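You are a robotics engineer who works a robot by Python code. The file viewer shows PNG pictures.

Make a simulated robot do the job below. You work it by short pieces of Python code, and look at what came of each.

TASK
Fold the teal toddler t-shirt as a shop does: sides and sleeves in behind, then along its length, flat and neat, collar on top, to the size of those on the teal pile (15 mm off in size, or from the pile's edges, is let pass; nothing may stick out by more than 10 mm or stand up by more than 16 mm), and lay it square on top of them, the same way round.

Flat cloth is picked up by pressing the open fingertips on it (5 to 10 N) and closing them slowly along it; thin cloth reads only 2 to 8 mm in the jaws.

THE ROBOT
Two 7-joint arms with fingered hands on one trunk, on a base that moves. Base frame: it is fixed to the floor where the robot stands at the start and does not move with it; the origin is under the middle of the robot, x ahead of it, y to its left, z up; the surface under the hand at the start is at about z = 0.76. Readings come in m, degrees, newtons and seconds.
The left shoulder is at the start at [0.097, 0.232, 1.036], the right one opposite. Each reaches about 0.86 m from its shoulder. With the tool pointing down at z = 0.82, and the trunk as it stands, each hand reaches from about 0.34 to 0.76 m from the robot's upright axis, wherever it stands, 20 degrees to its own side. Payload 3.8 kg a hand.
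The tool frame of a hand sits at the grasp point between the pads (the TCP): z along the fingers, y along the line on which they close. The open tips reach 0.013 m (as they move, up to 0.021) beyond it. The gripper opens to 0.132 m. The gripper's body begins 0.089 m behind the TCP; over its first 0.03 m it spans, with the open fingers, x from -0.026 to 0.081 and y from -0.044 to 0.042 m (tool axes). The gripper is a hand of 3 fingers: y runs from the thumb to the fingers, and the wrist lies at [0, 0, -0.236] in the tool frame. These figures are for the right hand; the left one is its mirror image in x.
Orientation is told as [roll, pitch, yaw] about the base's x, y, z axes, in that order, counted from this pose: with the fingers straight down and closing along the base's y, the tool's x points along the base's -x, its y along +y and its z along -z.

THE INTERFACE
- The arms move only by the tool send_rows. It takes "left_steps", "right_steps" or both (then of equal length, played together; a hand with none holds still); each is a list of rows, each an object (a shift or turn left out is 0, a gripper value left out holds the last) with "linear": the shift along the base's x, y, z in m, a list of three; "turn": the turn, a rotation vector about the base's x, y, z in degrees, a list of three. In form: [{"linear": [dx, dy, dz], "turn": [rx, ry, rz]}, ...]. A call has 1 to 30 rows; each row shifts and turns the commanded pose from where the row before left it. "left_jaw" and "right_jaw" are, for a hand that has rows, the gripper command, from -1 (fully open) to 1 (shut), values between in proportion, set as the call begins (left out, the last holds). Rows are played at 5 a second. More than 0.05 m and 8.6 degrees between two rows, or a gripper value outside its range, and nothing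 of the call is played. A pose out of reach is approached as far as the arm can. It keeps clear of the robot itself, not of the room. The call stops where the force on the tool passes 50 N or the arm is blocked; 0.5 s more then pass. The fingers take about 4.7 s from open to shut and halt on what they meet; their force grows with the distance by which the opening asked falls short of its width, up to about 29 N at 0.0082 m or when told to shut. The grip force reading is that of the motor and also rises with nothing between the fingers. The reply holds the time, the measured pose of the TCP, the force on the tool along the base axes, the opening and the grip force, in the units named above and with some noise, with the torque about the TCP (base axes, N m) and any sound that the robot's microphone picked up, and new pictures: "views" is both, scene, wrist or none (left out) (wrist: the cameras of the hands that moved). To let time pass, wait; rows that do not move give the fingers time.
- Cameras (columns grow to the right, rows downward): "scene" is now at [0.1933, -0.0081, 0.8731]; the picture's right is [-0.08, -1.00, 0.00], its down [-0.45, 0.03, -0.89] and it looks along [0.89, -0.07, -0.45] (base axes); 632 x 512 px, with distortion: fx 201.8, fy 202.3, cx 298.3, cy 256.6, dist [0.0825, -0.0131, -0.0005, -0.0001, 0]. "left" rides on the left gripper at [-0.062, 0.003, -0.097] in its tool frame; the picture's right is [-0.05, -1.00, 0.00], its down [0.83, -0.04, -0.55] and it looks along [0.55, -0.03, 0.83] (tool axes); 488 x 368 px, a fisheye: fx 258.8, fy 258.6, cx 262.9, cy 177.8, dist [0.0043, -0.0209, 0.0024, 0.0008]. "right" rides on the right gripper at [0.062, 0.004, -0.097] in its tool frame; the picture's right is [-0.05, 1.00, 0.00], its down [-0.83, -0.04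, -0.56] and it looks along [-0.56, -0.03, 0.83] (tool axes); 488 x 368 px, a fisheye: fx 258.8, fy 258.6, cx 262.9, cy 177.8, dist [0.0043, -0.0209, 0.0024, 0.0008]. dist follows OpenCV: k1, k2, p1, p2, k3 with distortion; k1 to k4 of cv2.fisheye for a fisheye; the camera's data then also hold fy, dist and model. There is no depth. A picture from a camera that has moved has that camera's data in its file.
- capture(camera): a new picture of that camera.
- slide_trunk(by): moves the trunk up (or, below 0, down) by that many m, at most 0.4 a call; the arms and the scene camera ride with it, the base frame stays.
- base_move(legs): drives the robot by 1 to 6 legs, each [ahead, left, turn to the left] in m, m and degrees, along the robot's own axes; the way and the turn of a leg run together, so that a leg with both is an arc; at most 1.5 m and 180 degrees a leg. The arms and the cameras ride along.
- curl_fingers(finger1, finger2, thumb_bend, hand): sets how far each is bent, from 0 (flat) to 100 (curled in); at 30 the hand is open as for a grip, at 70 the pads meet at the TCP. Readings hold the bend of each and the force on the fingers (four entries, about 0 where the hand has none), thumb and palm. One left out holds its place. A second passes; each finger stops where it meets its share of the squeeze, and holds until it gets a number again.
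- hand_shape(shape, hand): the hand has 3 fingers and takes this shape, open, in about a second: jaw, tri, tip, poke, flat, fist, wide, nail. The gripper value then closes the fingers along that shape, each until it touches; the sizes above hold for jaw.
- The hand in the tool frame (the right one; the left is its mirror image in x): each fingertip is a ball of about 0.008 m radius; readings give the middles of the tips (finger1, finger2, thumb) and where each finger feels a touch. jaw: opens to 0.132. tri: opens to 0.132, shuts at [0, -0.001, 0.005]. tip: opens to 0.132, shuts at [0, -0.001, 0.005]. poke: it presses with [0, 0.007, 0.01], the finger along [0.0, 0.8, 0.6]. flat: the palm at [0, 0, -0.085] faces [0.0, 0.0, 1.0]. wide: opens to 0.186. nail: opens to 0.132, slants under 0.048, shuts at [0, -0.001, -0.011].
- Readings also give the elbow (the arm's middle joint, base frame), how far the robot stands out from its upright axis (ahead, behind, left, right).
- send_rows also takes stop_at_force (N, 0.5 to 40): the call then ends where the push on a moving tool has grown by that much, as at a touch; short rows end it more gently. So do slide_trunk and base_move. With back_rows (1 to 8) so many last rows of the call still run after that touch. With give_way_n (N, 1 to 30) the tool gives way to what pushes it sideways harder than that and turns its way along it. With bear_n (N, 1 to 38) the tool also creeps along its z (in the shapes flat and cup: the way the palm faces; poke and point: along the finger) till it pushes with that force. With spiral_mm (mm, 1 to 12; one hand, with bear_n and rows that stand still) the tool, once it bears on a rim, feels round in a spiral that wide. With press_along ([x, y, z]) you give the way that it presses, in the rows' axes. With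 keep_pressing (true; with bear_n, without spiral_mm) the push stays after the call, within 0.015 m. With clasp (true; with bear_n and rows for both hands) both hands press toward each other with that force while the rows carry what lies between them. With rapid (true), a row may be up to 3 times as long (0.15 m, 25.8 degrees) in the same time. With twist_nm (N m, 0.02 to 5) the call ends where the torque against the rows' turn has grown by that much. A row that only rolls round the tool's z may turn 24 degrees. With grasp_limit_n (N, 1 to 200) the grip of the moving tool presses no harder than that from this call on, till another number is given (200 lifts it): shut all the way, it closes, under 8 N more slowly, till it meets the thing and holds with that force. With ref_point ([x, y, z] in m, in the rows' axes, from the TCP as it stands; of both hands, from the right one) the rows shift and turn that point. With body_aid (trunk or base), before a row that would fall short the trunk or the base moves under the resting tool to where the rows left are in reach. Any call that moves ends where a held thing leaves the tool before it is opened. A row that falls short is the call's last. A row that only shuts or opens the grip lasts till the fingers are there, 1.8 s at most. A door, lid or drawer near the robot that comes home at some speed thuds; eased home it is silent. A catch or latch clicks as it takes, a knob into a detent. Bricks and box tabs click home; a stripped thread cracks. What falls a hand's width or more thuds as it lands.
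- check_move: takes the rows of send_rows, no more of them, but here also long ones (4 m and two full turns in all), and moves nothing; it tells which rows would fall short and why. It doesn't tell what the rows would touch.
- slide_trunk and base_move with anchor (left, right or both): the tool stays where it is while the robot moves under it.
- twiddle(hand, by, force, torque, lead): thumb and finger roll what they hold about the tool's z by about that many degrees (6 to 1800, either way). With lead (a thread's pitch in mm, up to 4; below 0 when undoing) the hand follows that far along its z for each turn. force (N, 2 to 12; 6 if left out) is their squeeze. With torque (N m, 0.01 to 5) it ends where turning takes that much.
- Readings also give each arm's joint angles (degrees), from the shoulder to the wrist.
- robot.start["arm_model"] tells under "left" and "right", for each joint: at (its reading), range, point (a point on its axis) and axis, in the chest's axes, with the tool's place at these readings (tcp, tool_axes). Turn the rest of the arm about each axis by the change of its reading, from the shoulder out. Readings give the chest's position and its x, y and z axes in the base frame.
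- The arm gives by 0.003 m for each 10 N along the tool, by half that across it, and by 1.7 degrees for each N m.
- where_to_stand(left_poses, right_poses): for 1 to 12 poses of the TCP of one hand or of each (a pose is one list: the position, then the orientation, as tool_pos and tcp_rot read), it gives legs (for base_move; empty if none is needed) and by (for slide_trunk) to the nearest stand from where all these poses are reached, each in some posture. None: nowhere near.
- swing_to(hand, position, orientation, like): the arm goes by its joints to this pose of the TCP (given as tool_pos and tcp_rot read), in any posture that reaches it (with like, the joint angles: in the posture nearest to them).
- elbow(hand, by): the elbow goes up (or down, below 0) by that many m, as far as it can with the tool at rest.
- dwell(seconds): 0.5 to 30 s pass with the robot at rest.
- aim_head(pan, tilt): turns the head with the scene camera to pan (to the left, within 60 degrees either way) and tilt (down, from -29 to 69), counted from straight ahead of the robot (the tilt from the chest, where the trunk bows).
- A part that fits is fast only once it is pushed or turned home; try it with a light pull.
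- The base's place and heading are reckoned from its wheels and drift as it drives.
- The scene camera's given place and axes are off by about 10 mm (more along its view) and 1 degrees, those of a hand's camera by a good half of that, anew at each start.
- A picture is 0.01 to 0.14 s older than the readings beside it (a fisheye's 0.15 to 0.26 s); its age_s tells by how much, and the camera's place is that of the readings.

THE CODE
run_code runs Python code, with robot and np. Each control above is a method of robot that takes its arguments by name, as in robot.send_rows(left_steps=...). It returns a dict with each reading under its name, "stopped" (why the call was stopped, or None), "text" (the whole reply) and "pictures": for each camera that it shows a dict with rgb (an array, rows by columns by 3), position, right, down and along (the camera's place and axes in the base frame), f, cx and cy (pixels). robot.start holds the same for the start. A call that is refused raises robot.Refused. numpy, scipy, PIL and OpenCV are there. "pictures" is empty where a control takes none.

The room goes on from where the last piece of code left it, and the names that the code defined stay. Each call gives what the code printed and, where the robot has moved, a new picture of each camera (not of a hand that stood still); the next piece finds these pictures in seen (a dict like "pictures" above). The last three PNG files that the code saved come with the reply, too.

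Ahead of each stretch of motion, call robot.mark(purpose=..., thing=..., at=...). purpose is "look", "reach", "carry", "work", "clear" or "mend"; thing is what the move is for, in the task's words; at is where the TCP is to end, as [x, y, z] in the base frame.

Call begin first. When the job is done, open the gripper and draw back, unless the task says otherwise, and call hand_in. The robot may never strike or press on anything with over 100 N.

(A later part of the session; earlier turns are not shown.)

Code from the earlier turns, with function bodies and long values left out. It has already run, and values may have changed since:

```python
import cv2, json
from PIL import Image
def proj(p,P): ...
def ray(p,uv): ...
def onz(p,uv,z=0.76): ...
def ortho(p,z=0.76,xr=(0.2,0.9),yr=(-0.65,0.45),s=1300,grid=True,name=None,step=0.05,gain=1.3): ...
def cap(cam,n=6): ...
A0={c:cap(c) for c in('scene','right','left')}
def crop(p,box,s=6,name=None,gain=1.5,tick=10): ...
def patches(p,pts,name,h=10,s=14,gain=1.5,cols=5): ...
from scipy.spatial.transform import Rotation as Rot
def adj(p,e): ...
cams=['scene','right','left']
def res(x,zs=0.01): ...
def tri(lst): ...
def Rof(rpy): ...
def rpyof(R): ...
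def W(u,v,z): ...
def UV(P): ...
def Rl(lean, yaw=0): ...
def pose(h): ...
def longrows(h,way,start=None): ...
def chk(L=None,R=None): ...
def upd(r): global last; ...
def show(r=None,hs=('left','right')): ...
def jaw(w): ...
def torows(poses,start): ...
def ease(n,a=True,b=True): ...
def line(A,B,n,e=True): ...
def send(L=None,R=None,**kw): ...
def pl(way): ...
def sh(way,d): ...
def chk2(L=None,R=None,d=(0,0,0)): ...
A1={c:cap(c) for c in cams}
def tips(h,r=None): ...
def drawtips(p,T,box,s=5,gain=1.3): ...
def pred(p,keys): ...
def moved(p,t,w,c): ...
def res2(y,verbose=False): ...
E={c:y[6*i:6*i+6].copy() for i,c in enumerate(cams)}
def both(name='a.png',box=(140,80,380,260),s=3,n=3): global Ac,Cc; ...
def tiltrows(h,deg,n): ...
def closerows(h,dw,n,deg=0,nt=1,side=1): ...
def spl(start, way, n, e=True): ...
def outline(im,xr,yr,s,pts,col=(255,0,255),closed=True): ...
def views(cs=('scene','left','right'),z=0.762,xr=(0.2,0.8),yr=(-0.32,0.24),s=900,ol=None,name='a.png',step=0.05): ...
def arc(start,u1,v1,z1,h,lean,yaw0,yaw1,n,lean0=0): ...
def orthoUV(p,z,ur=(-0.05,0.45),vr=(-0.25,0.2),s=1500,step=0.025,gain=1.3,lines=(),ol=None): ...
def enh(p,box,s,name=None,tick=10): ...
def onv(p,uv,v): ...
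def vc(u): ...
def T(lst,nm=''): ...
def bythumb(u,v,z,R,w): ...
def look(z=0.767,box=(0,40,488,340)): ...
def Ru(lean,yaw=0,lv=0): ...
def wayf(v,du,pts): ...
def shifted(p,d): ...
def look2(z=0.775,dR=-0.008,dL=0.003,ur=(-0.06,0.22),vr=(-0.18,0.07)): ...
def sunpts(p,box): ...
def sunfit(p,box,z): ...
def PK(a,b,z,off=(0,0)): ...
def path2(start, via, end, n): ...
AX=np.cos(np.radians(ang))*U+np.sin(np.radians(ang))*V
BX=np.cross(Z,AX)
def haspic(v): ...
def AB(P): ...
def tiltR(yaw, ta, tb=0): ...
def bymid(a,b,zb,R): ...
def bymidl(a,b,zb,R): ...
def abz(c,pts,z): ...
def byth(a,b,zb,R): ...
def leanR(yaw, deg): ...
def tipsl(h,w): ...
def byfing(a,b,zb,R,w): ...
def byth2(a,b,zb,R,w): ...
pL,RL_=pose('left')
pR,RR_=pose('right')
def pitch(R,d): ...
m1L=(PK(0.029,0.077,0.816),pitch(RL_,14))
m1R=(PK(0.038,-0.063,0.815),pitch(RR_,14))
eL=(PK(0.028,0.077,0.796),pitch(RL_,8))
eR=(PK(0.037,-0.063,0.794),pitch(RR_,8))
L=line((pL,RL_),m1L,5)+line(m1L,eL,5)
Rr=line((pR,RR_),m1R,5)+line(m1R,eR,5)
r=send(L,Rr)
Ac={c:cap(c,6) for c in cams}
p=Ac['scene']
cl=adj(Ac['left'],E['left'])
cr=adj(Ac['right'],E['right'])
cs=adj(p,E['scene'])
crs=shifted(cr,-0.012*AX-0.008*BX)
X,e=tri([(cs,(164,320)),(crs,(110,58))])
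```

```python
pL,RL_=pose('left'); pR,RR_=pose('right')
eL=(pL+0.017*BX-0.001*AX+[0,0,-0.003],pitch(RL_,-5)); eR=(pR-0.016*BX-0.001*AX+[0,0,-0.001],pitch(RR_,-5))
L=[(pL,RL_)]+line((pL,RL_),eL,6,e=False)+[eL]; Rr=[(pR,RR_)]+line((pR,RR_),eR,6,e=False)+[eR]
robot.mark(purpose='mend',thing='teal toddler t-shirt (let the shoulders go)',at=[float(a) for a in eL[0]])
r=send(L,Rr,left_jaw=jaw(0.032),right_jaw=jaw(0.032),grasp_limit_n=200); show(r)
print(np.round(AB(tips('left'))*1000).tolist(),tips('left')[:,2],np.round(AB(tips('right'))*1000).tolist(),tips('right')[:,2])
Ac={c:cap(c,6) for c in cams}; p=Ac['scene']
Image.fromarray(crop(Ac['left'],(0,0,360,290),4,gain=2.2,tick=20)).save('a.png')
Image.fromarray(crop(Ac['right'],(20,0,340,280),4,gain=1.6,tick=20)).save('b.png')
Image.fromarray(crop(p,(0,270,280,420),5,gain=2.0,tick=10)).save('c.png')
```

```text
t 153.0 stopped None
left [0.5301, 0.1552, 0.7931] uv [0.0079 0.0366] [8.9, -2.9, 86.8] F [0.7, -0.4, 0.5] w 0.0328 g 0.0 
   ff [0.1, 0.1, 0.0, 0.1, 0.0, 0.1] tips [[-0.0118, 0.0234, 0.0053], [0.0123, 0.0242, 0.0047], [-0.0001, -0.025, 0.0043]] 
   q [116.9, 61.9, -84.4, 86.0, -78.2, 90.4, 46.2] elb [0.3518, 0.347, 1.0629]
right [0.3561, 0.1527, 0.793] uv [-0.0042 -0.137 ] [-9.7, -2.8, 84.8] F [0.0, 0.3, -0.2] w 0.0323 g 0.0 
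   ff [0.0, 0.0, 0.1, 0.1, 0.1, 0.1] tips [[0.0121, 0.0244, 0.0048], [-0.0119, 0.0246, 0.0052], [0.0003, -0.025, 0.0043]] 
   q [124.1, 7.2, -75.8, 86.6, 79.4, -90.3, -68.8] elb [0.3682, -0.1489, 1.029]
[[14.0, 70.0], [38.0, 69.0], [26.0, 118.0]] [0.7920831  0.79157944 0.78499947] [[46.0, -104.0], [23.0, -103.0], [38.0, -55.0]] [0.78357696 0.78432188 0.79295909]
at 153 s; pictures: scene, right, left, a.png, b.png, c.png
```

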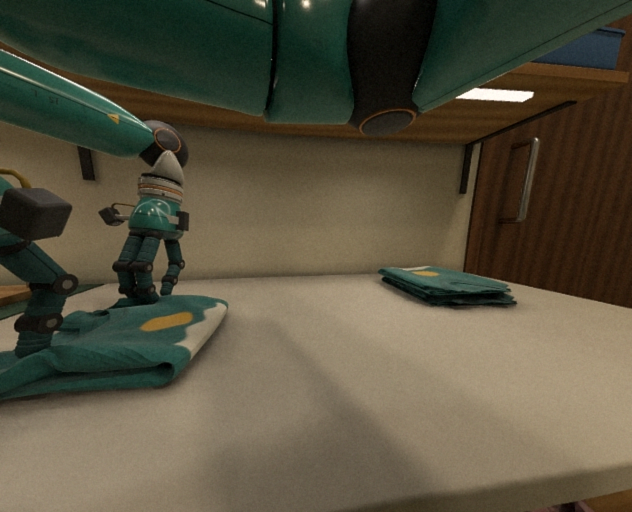

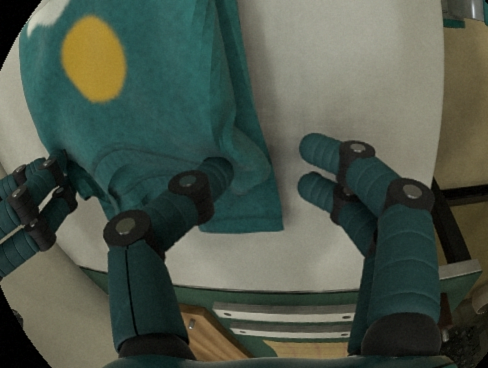

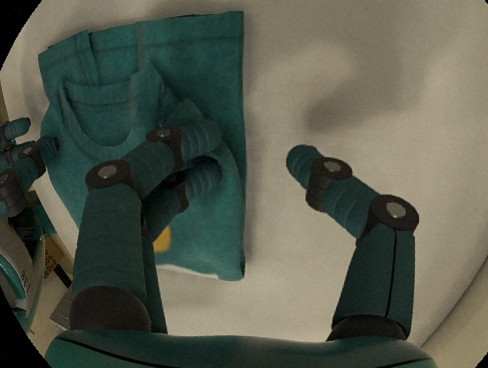

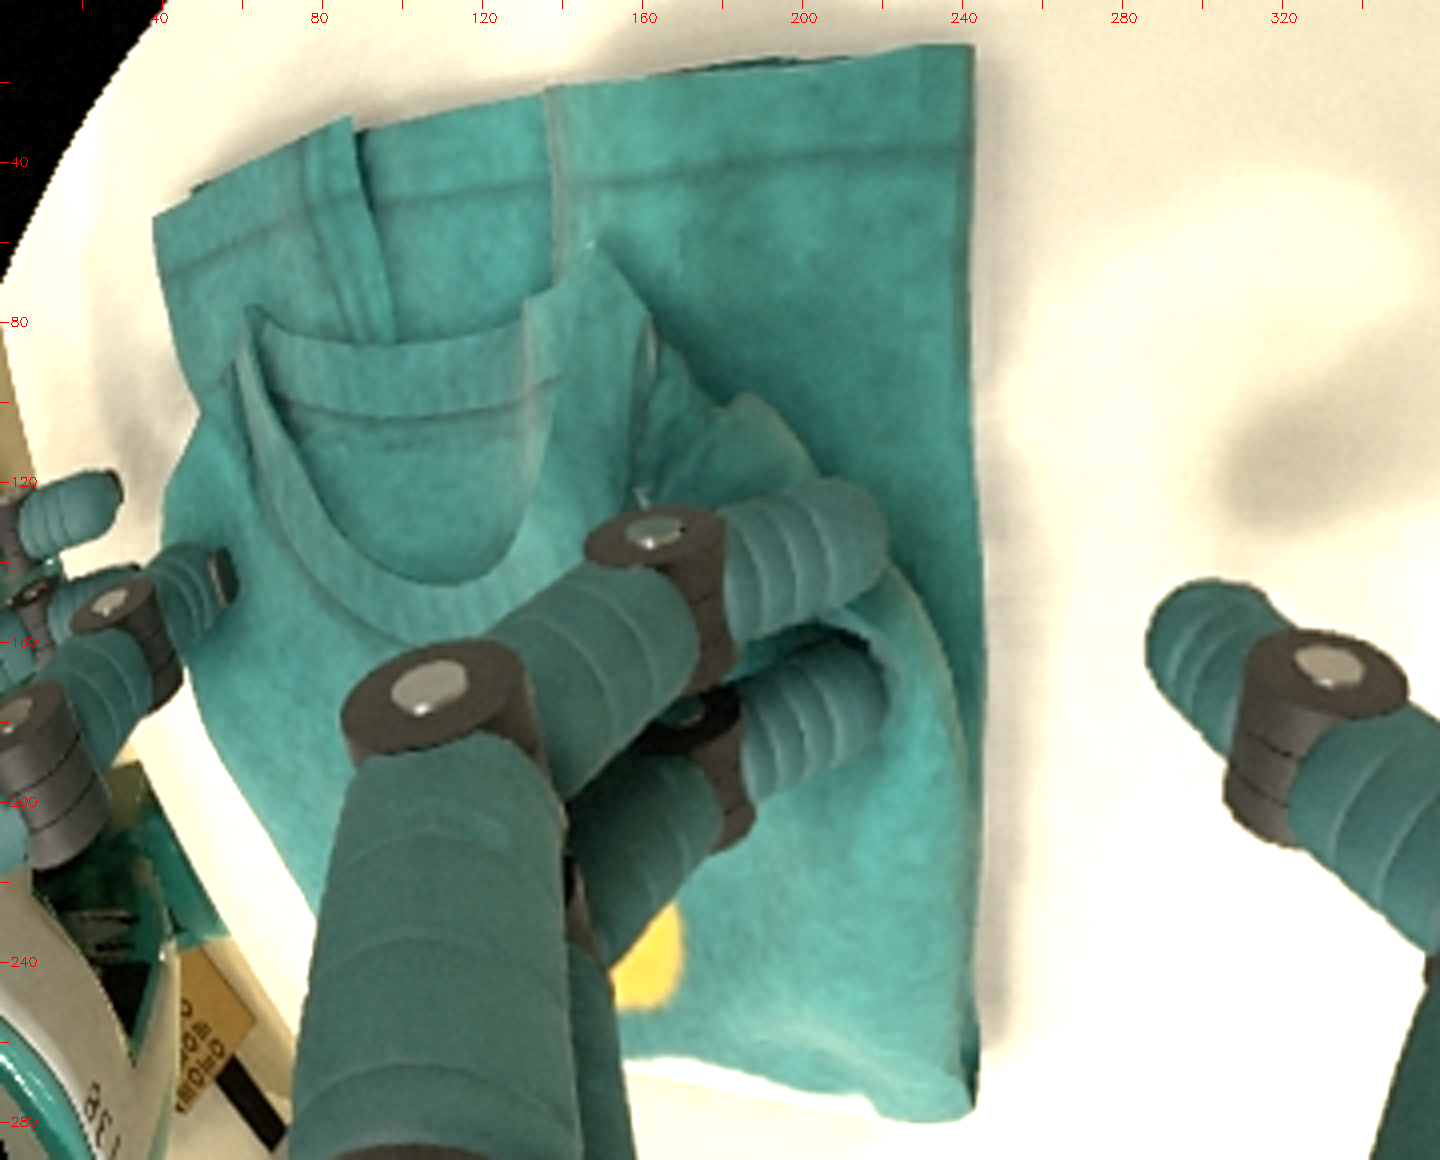

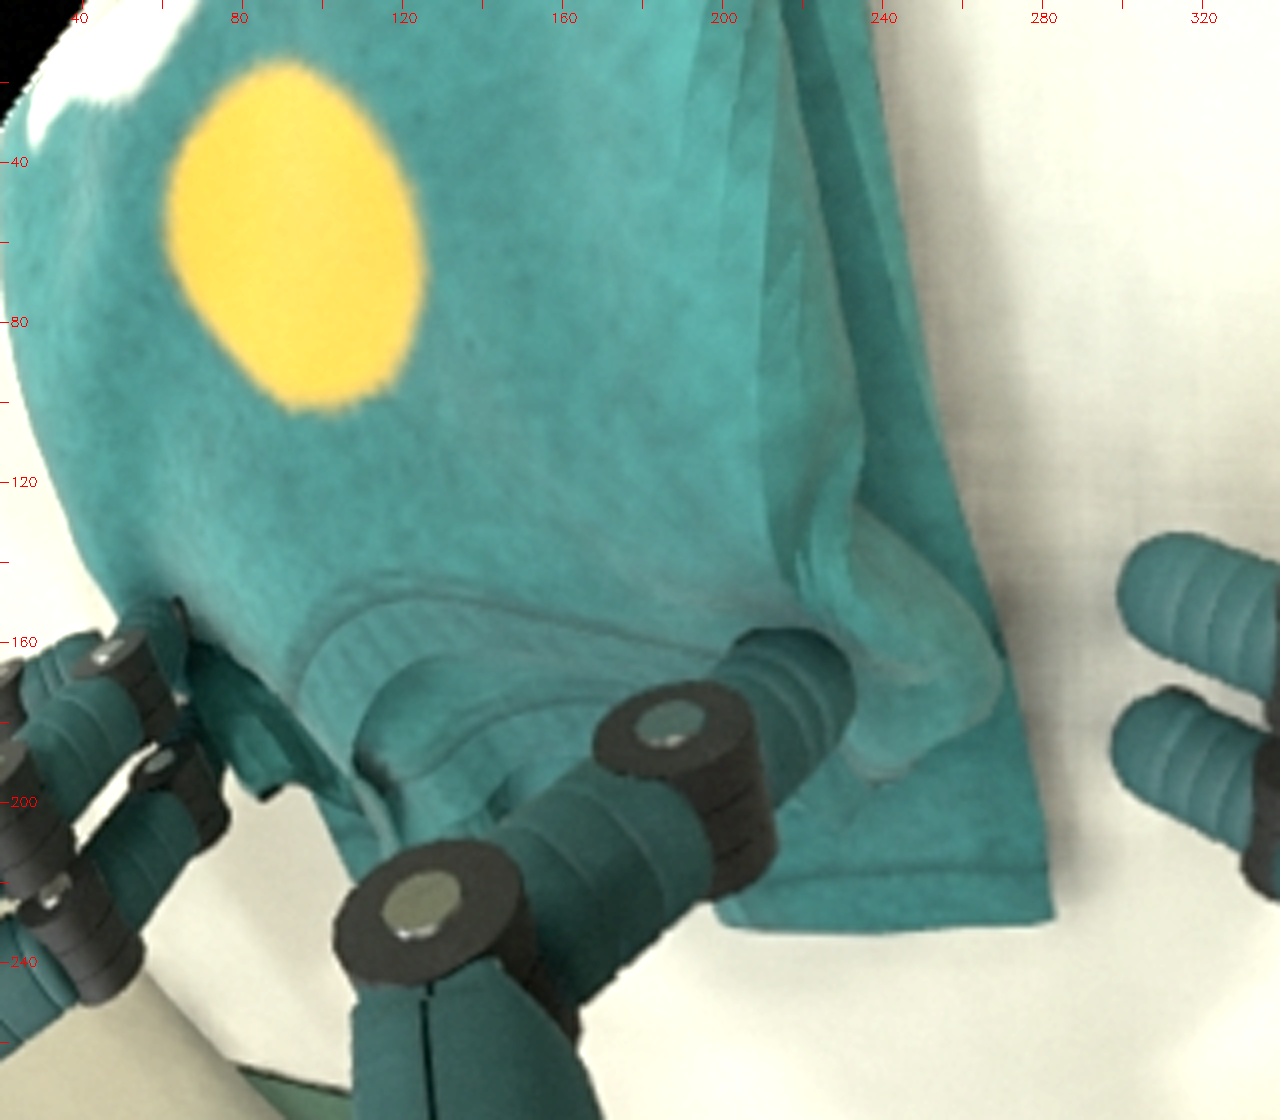

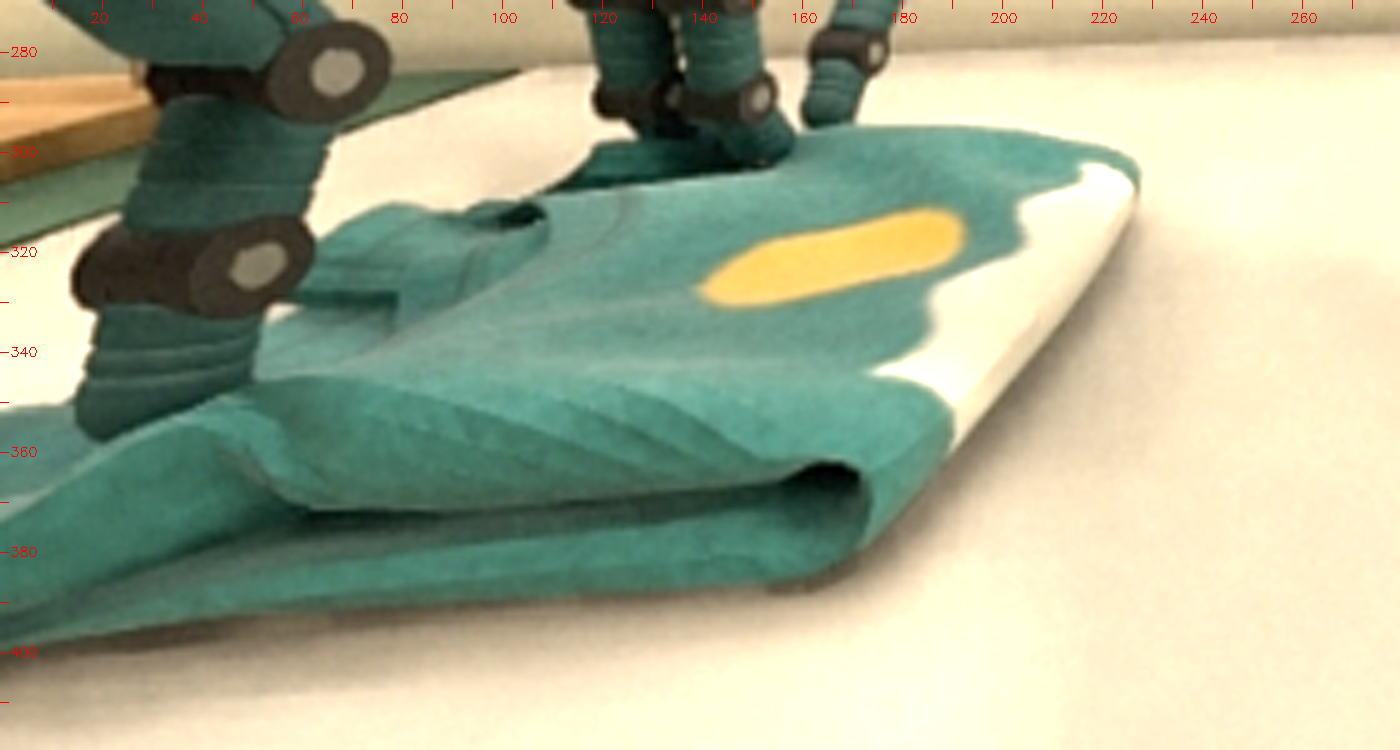

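```python
pL,RL_=pose('left'); pR,RR_=pose('right')
dz=np.array([0,0,1.])
wL=[(pL-0.006*dz+0.003*BX-0.002*AX,RL_),(pL-0.009*dz+0.012*BX-0.007*AX,RL_),(pL-0.010*dz+0.022*BX-0.012*AX,RL_),(pL+0.012*dz+0.028*BX-0.014*AX,RL_)]
wR=[(pR-0.006*dz-0.003*BX-0.001*AX,RR_),(pR-0.009*dz-0.012*BX-0.004*AX,RR_),(pR-0.010*dz-0.022*BX-0.007*AX,RR_),(pR+0.012*dz-0.028*BX-0.008*AX,RR_)]
eL=(PK(0.012,0.095,0.838),leanR(83,0)); eR=(PK(0.030,-0.095,0.838),leanR(81,0))
L=spl((pL,RL_),wL[:3],6)+spl(wL[2],[wL[3],eL],6); Rr=spl((pR,RR_),wR[:3],6)+spl(wR[2],[wR[3],eR],6)
chk2([wL[2],eL],[wR[2],eR])
robot.mark(purpose='mend',thing='teal toddler t-shirt (sweep the shoulders flat)',at=[float(a) for a in eL[0]])
r=send(L,Rr); show(r)
Ac={c:cap(c,6) for c in cams}; p=Ac['scene']
Image.fromarray(crop(Ac['left'],(0,20,320,290),4.5,gain=2.2,tick=20)).save('a.png')
Image.fromarray(crop(Ac['right'],(20,0,340,280),4.3,gain=1.6,tick=20)).save('b.png')
Image.fromarray(crop(p,(0,270,280,420),5,gain=2.0,tick=10)).save('c.png')
```

```text
every row is in reach
t 156.0 stopped None
left [0.5312, 0.1698, 0.8384] uv [-0.0066  0.0389] [0.1, -0.4, 88.2] F [0.2, 0.0, 0.4] w 0.0328 g 0.1 
   ff [0.0, 0.1, 0.0, 0.1, 0.0, 0.0] tips [[-0.0118, 0.0234, 0.0053], [0.0123, 0.0242, 0.0047], [-0.0001, -0.025, 0.0043]] 
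   q [120.5, 70.8, -82.7, 95.8, -79.7, 86.5, 49.5] elb [0.3229, 0.3818, 1.089]
right [0.3416, 0.1587, 0.838] uv [-0.0114 -0.151 ] [-0.1, 0.3, 86.0] F [-0.5, 0.0, 0.0] w 0.0323 g 0.0 
   ff [0.0, 0.0, 0.0, 0.1, 0.1, 0.0] tips [[0.0121, 0.0244, 0.0048], [-0.0119, 0.0246, 0.0052], [0.0003, -0.025, 0.0043]] 
   q [127.2, 5.5, -69.3, 78.0, 90.6, -95.8, -76.3] elb [0.3619, -0.137, 1.0451]
at 156 s; pictures: scene, right, left, a.png, b.png, c.png
```

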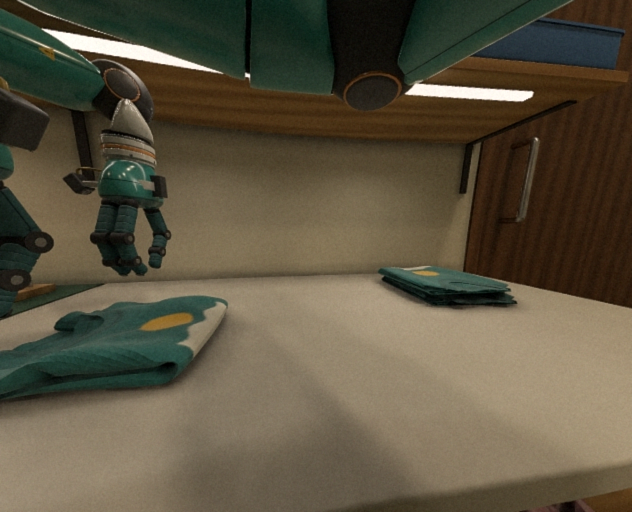

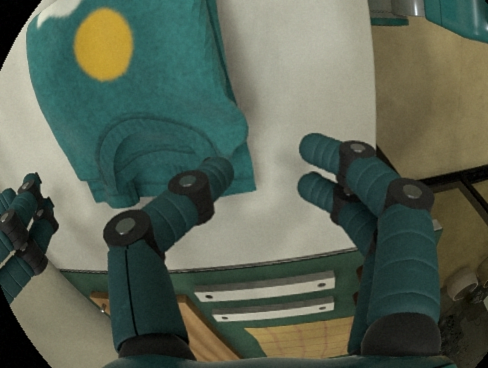

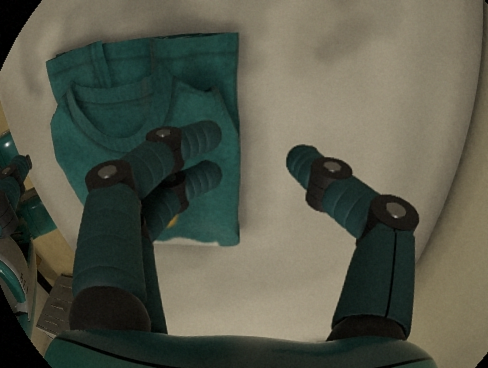

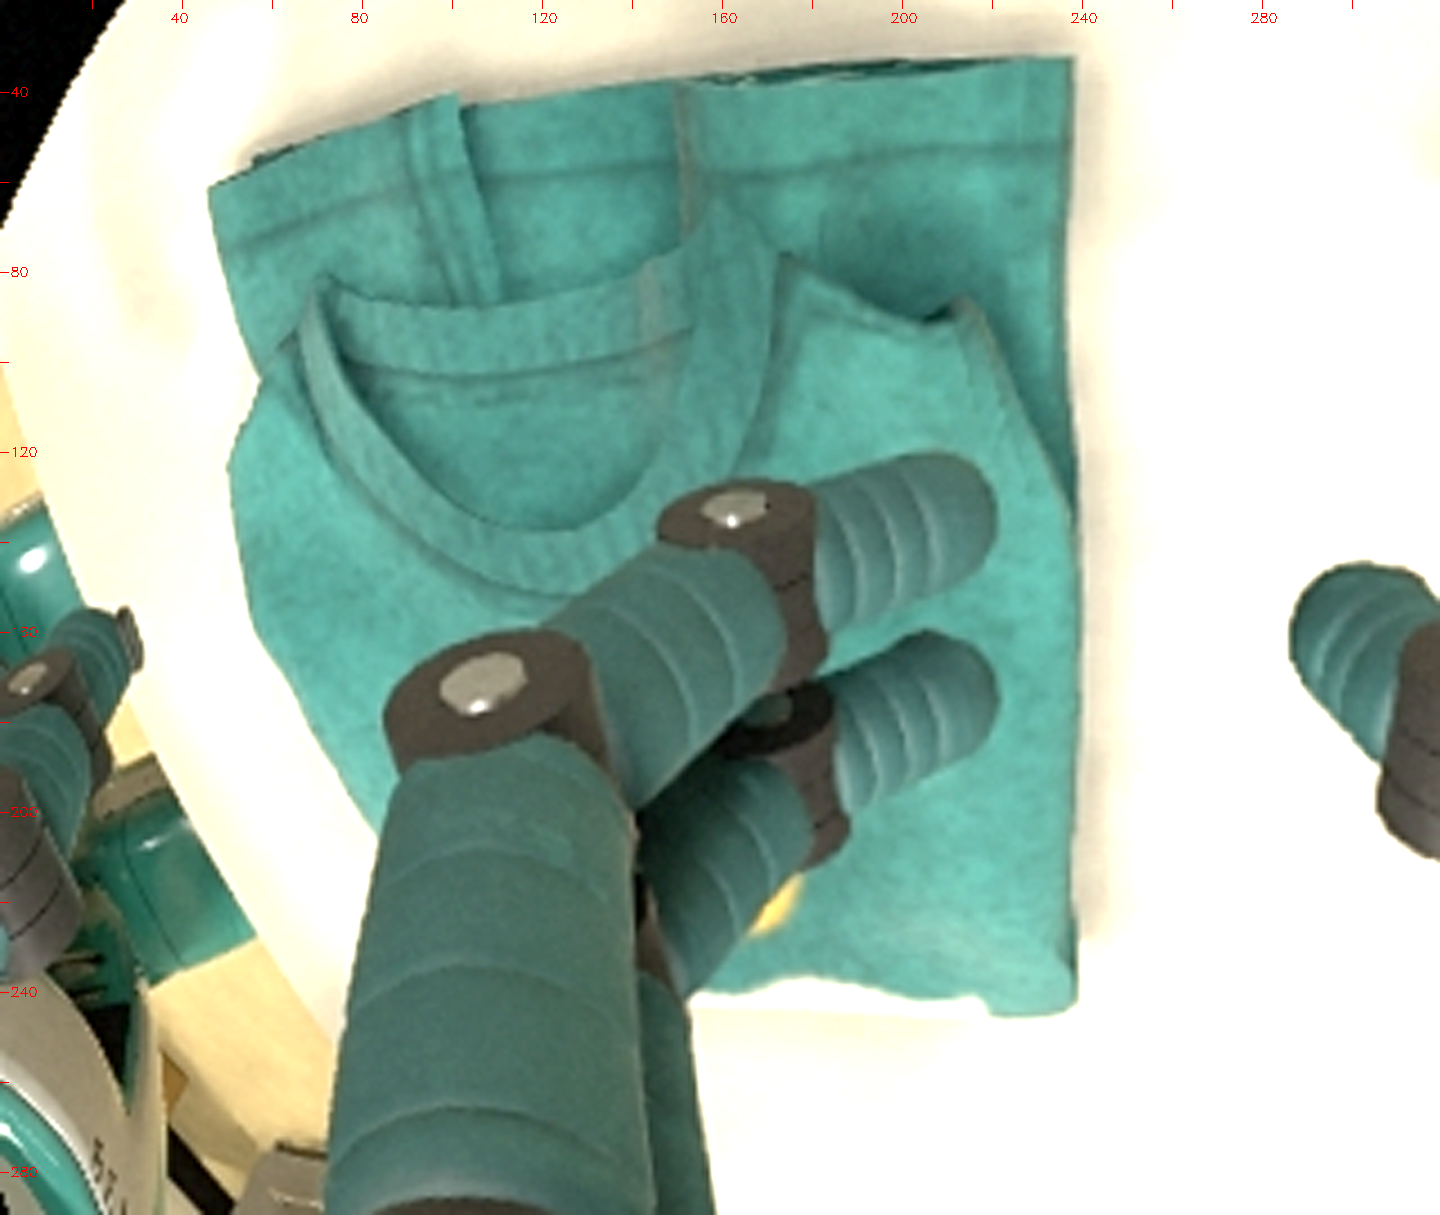

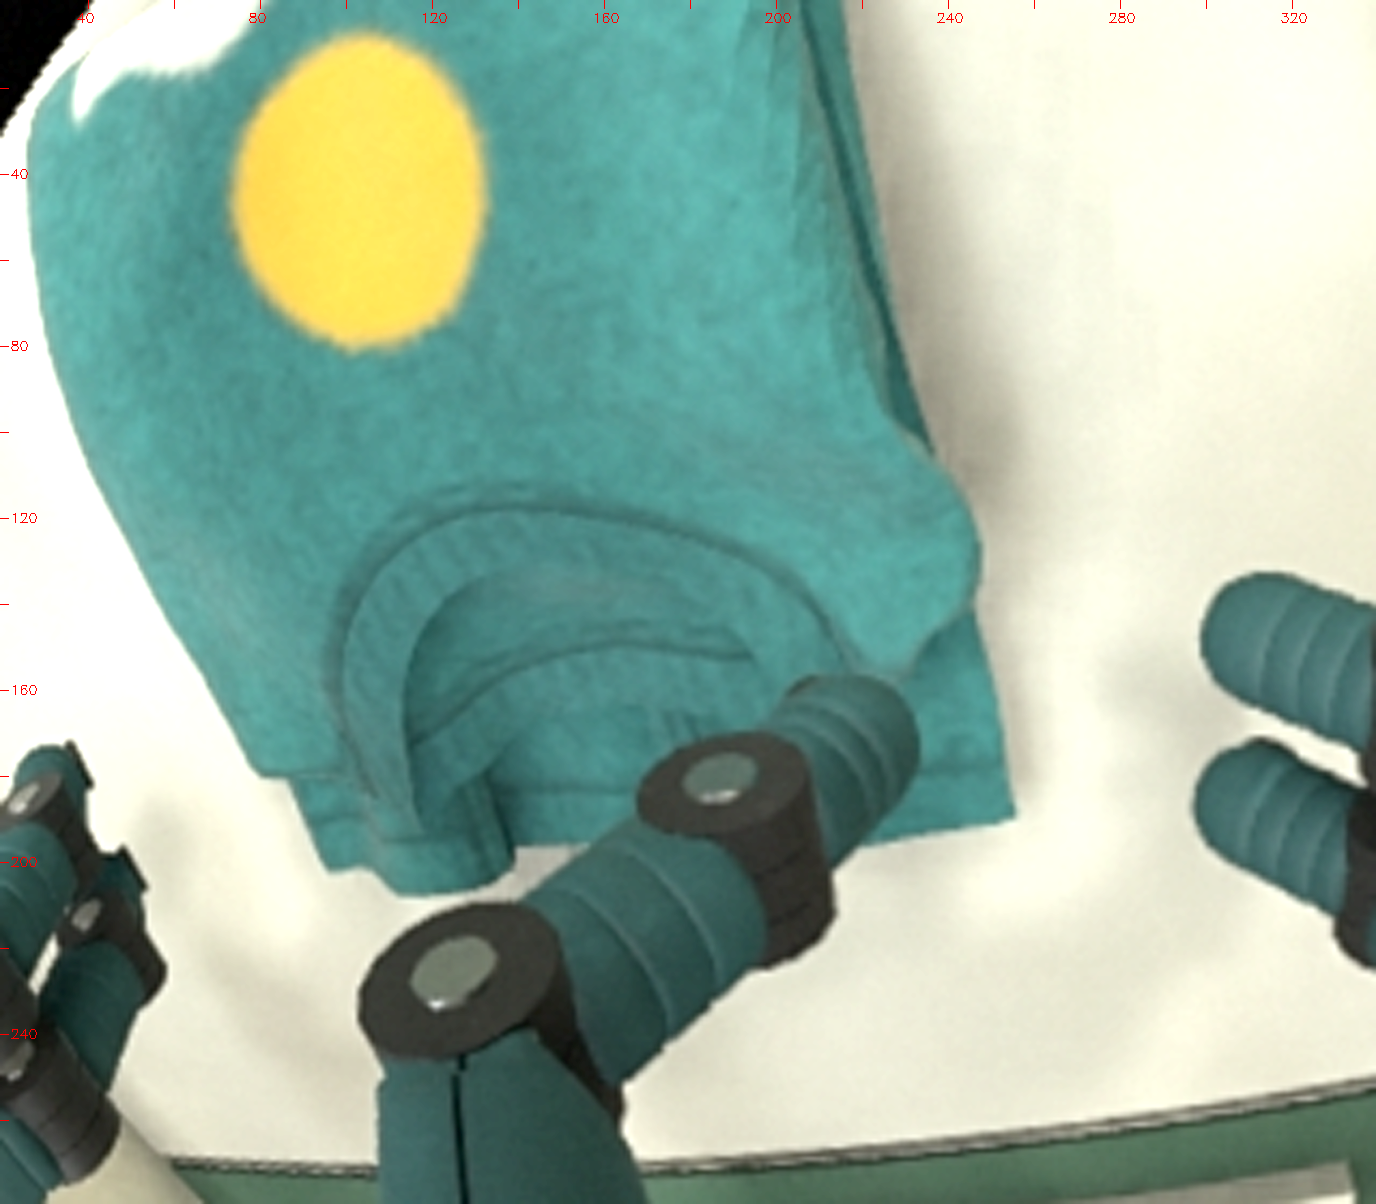

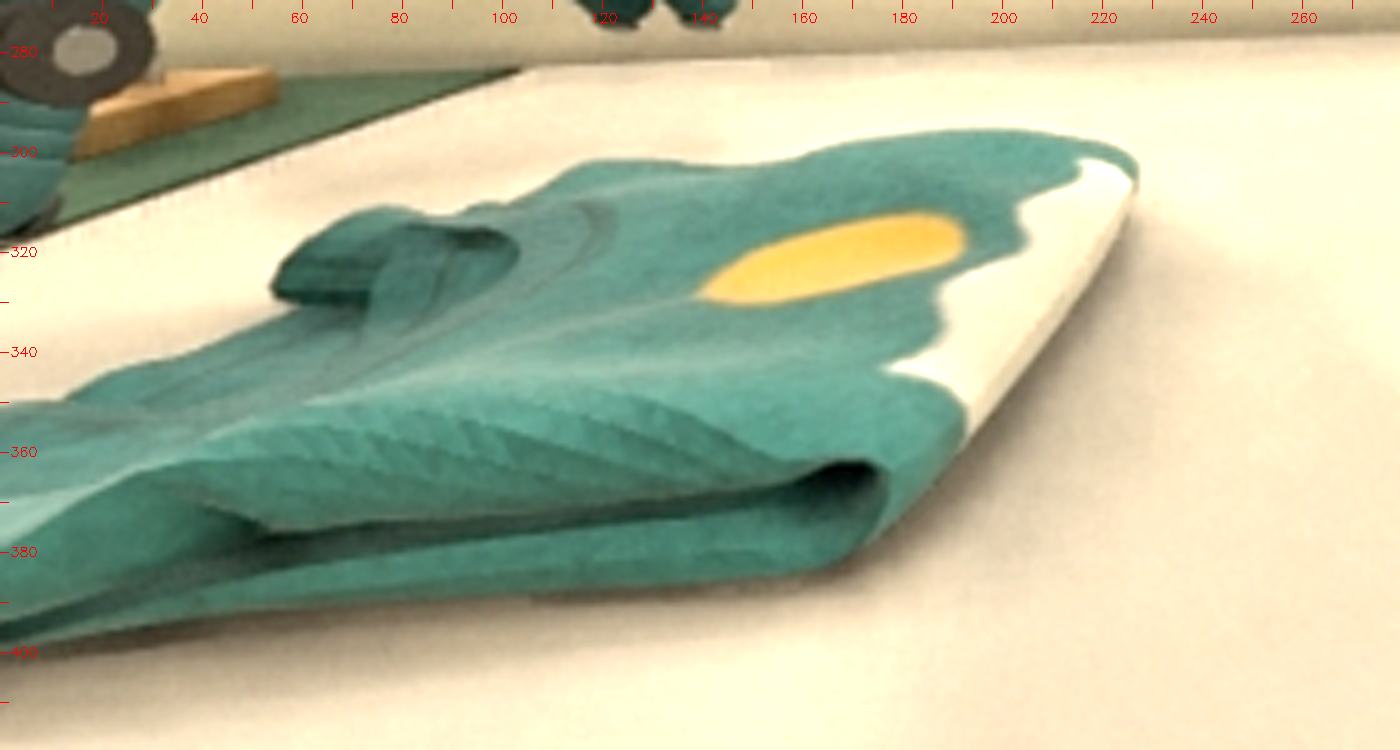

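```python
cl=adj(Ac['left'],E['left']); cr=adj(Ac['right'],E['right']); cs=adj(p,E['scene'])
M7=dict(cl=cl,cr=cr,cs=cs)
crs=shifted(cr,-0.011*AX-0.010*BX)
for nm,a,b in [('far tip',(158,64),(111,196)),('neck seam low',(126,152),(143,118)),('far sh corner',(214,86),(80,180)),('far hem corner',(238,33),(96,202)),('near hem corner',(46,61),(255,190)),('near sh corner',(51,122),(247,130)),('far flap corner',(150,38),(138,199))]:
    X,e=tri([(cl,a),(crs,b)]); print(nm,np.round(AB(X)*1000),round(X[2],4),np.round(e,1).tolist())
X,e=tri([(cs,(166,321)),(crs,(103,44))]); print('sun',np.round(AB(X)*1000),X[2],e)
print('near tip',abz(cl,[(72,81)],0.776),'near sh',abz(cl,[(51,122)],0.772))
print('left cam: hem',abz(cl,[(46,61),(130,40),(238,33)],0.764),'far edge',abz(cl,[(236,90),(239,160),(238,236)],0.768))
print('scene: near edge',abz(cs,[(0,397),(60,391),(120,387),(160,384)],0.761),'fold',abz(cs,[(180,371),(200,347),(220,320),(227,308)],0.768))
for z in (0.775,0.782): print(z,'left cam fold silhouette',abz(cl,[(160,240),(195,240),(222,245),(238,240)],z))
Image.fromarray(np.hstack([orthoUV(c,0.776,vr=(-0.19,0.07),s=2600,ur=(-0.10,0.17)) for c in (cl,crs)])).save('a.png')
```

```text
far tip [-27.  32.] 0.7873 [[2.5, 3.2], [2.1, 2.2]]
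neck seam low [ 39. -13.] 0.7754 [[-2.9, -3.5], [-3.8, -3.2]]
far sh corner [-11.  68.] 0.7809 [[1.5, 2.3], [1.5, 1.2]]
far hem corner [-48.  79.] 0.7642 [[-0.5, -0.8], [-0.5, -0.4]]
near hem corner [-44. -92.] 0.7658 [[0.4, 0.3], [0.4, 0.6]]
near sh corner [ 14. -92.] 0.7723 [[1.4, 1.2], [1.6, 2.1]]
far flap corner [-45.  19.] 0.7689 [[1.5, 1.8], [1.3, 1.4]]
sun [99.  2.] 0.7814 [array([-2.2,  1.5]), array([-3. , -1.4])]
near tip [[-23.0, -53.0]] near sh [[13.0, -94.0]]
left cam: hem [[-44.0, -94.0], [-47.0, -1.0], [-47.0, 80.0]] far edge [[-7.0, 80.0], [50.0, 83.0], [138.0, 83.0]]
scene: near edge [[23.0, -77.0], [64.0, -75.0], [109.0, -75.0], [141.0, -74.0]] fold [[155.0, -69.0], [156.0, -32.0], [155.0, 33.0], [151.0, 76.0]]
0.775 left cam fold silhouette [[145.0, 1.0], [140.0, 39.0], [145.0, 67.0], [136.0, 83.0]]
0.782 left cam fold silhouette [[137.0, 4.0], [132.0, 42.0], [137.0, 68.0], [129.0, 83.0]]
at 156 s; pictures: a.png
```

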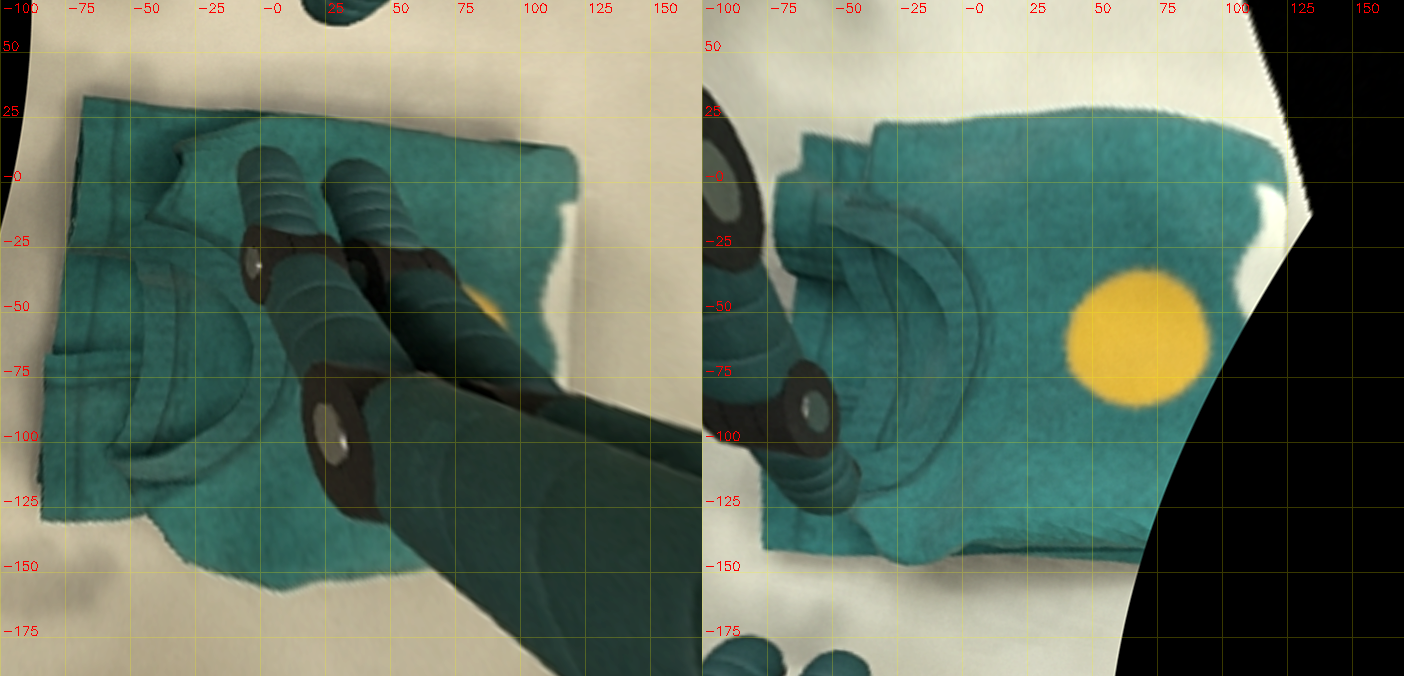

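```python
def up(im,s,g=1.5): return np.clip(cv2.resize(im,None,fx=s,fy=s,interpolation=cv2.INTER_CUBIC)*float(g),0,255).astype(np.uint8)
Image.fromarray(crop(A0['scene'],(0,0,632,512),2.2,gain=1.9,tick=50)).save('a.png')
Image.fromarray(crop(A1['scene'],(0,0,632,512),2.2,gain=1.9,tick=50)).save('b.png')
Image.fromarray(np.hstack([crop(A0['right'],(0,0,488,368),1.7,gain=1.3,tick=50),crop(A1['right'],(0,0,488,368),1.7,gain=1.3,tick=50)])).save('c.png')
print(robot.start['text'][:1500])
```

```text
time_s: 0.0
left_tool_pos: [0.4423, 0.1804, 0.9812]
left_tcp_rot: [0.1, 0.2, 0.5]
left_contact_force: [0.0, 0.0, 0.0]
left_wrist_torque: [0.0, 0.0, 0.0]
left_grip_width: 0.132
left_grip_force: 0.0
left_shape: jaw
left_bend: [30.0, 30.0, 30.0]
left_finger forces: [0.0, 0.1, 0.0, 0.0, 0.0, 0.0]
left_fingertips: [[-0.0124, 0.0738, 0.0047], [0.012, 0.0733, 0.0052], [-0.0004, -0.075, 0.004]]
left_joint angles: [138.5, 76.9, -77.3, 112.6, -63.0, 98.8, -21.0]
left_elbow: [0.3111, 0.4421, 1.1598]
right_tool_pos: [0.4054, -0.1792, 1.0134]
right_tcp_rot: [-0.5, 0.2, -0.2]
right_contact_force: [0.0, 0.0, 0.0]
right_wrist_torque: [0.0, 0.0, 0.0]
right_grip_width: 0.132
right_grip_force: 0.0
right_shape: jaw
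right_bend: [30.0, 30.0, 30.0]
right_finger forces: [0.0, 0.1, 0.0, 0.0, 0.0, 0.0]
right_fingertips: [[0.0118, 0.074, 0.0054], [-0.0116, 0.0743, 0.0049], [-0.0005, -0.0746, 0.0042]]
right_joint angles: [152.1, 79.4, -86.5, 116.2, 124.5, -97.7, -19.7]
right_elbow: [0.2828, -0.4441, 1.196]
trunk travel left (down, up): [-0.324, 0.158]
robot x, y, heading: [-0.0007, -0.0007, -0.0]
stands out: [0.53, 0.28, 0.5, 0.51]
chest position: [0.0514, -0.0001, 1.024]
chest axes: [[0.8571, 0.0, -0.5151], [0.0, 1.0, 0.0], [0.5151, 0.0, 0.8571]]
head pan, tilt: [-4.4, 26.5]
at 156 s; pictures: a.png, b.png, c.png
```

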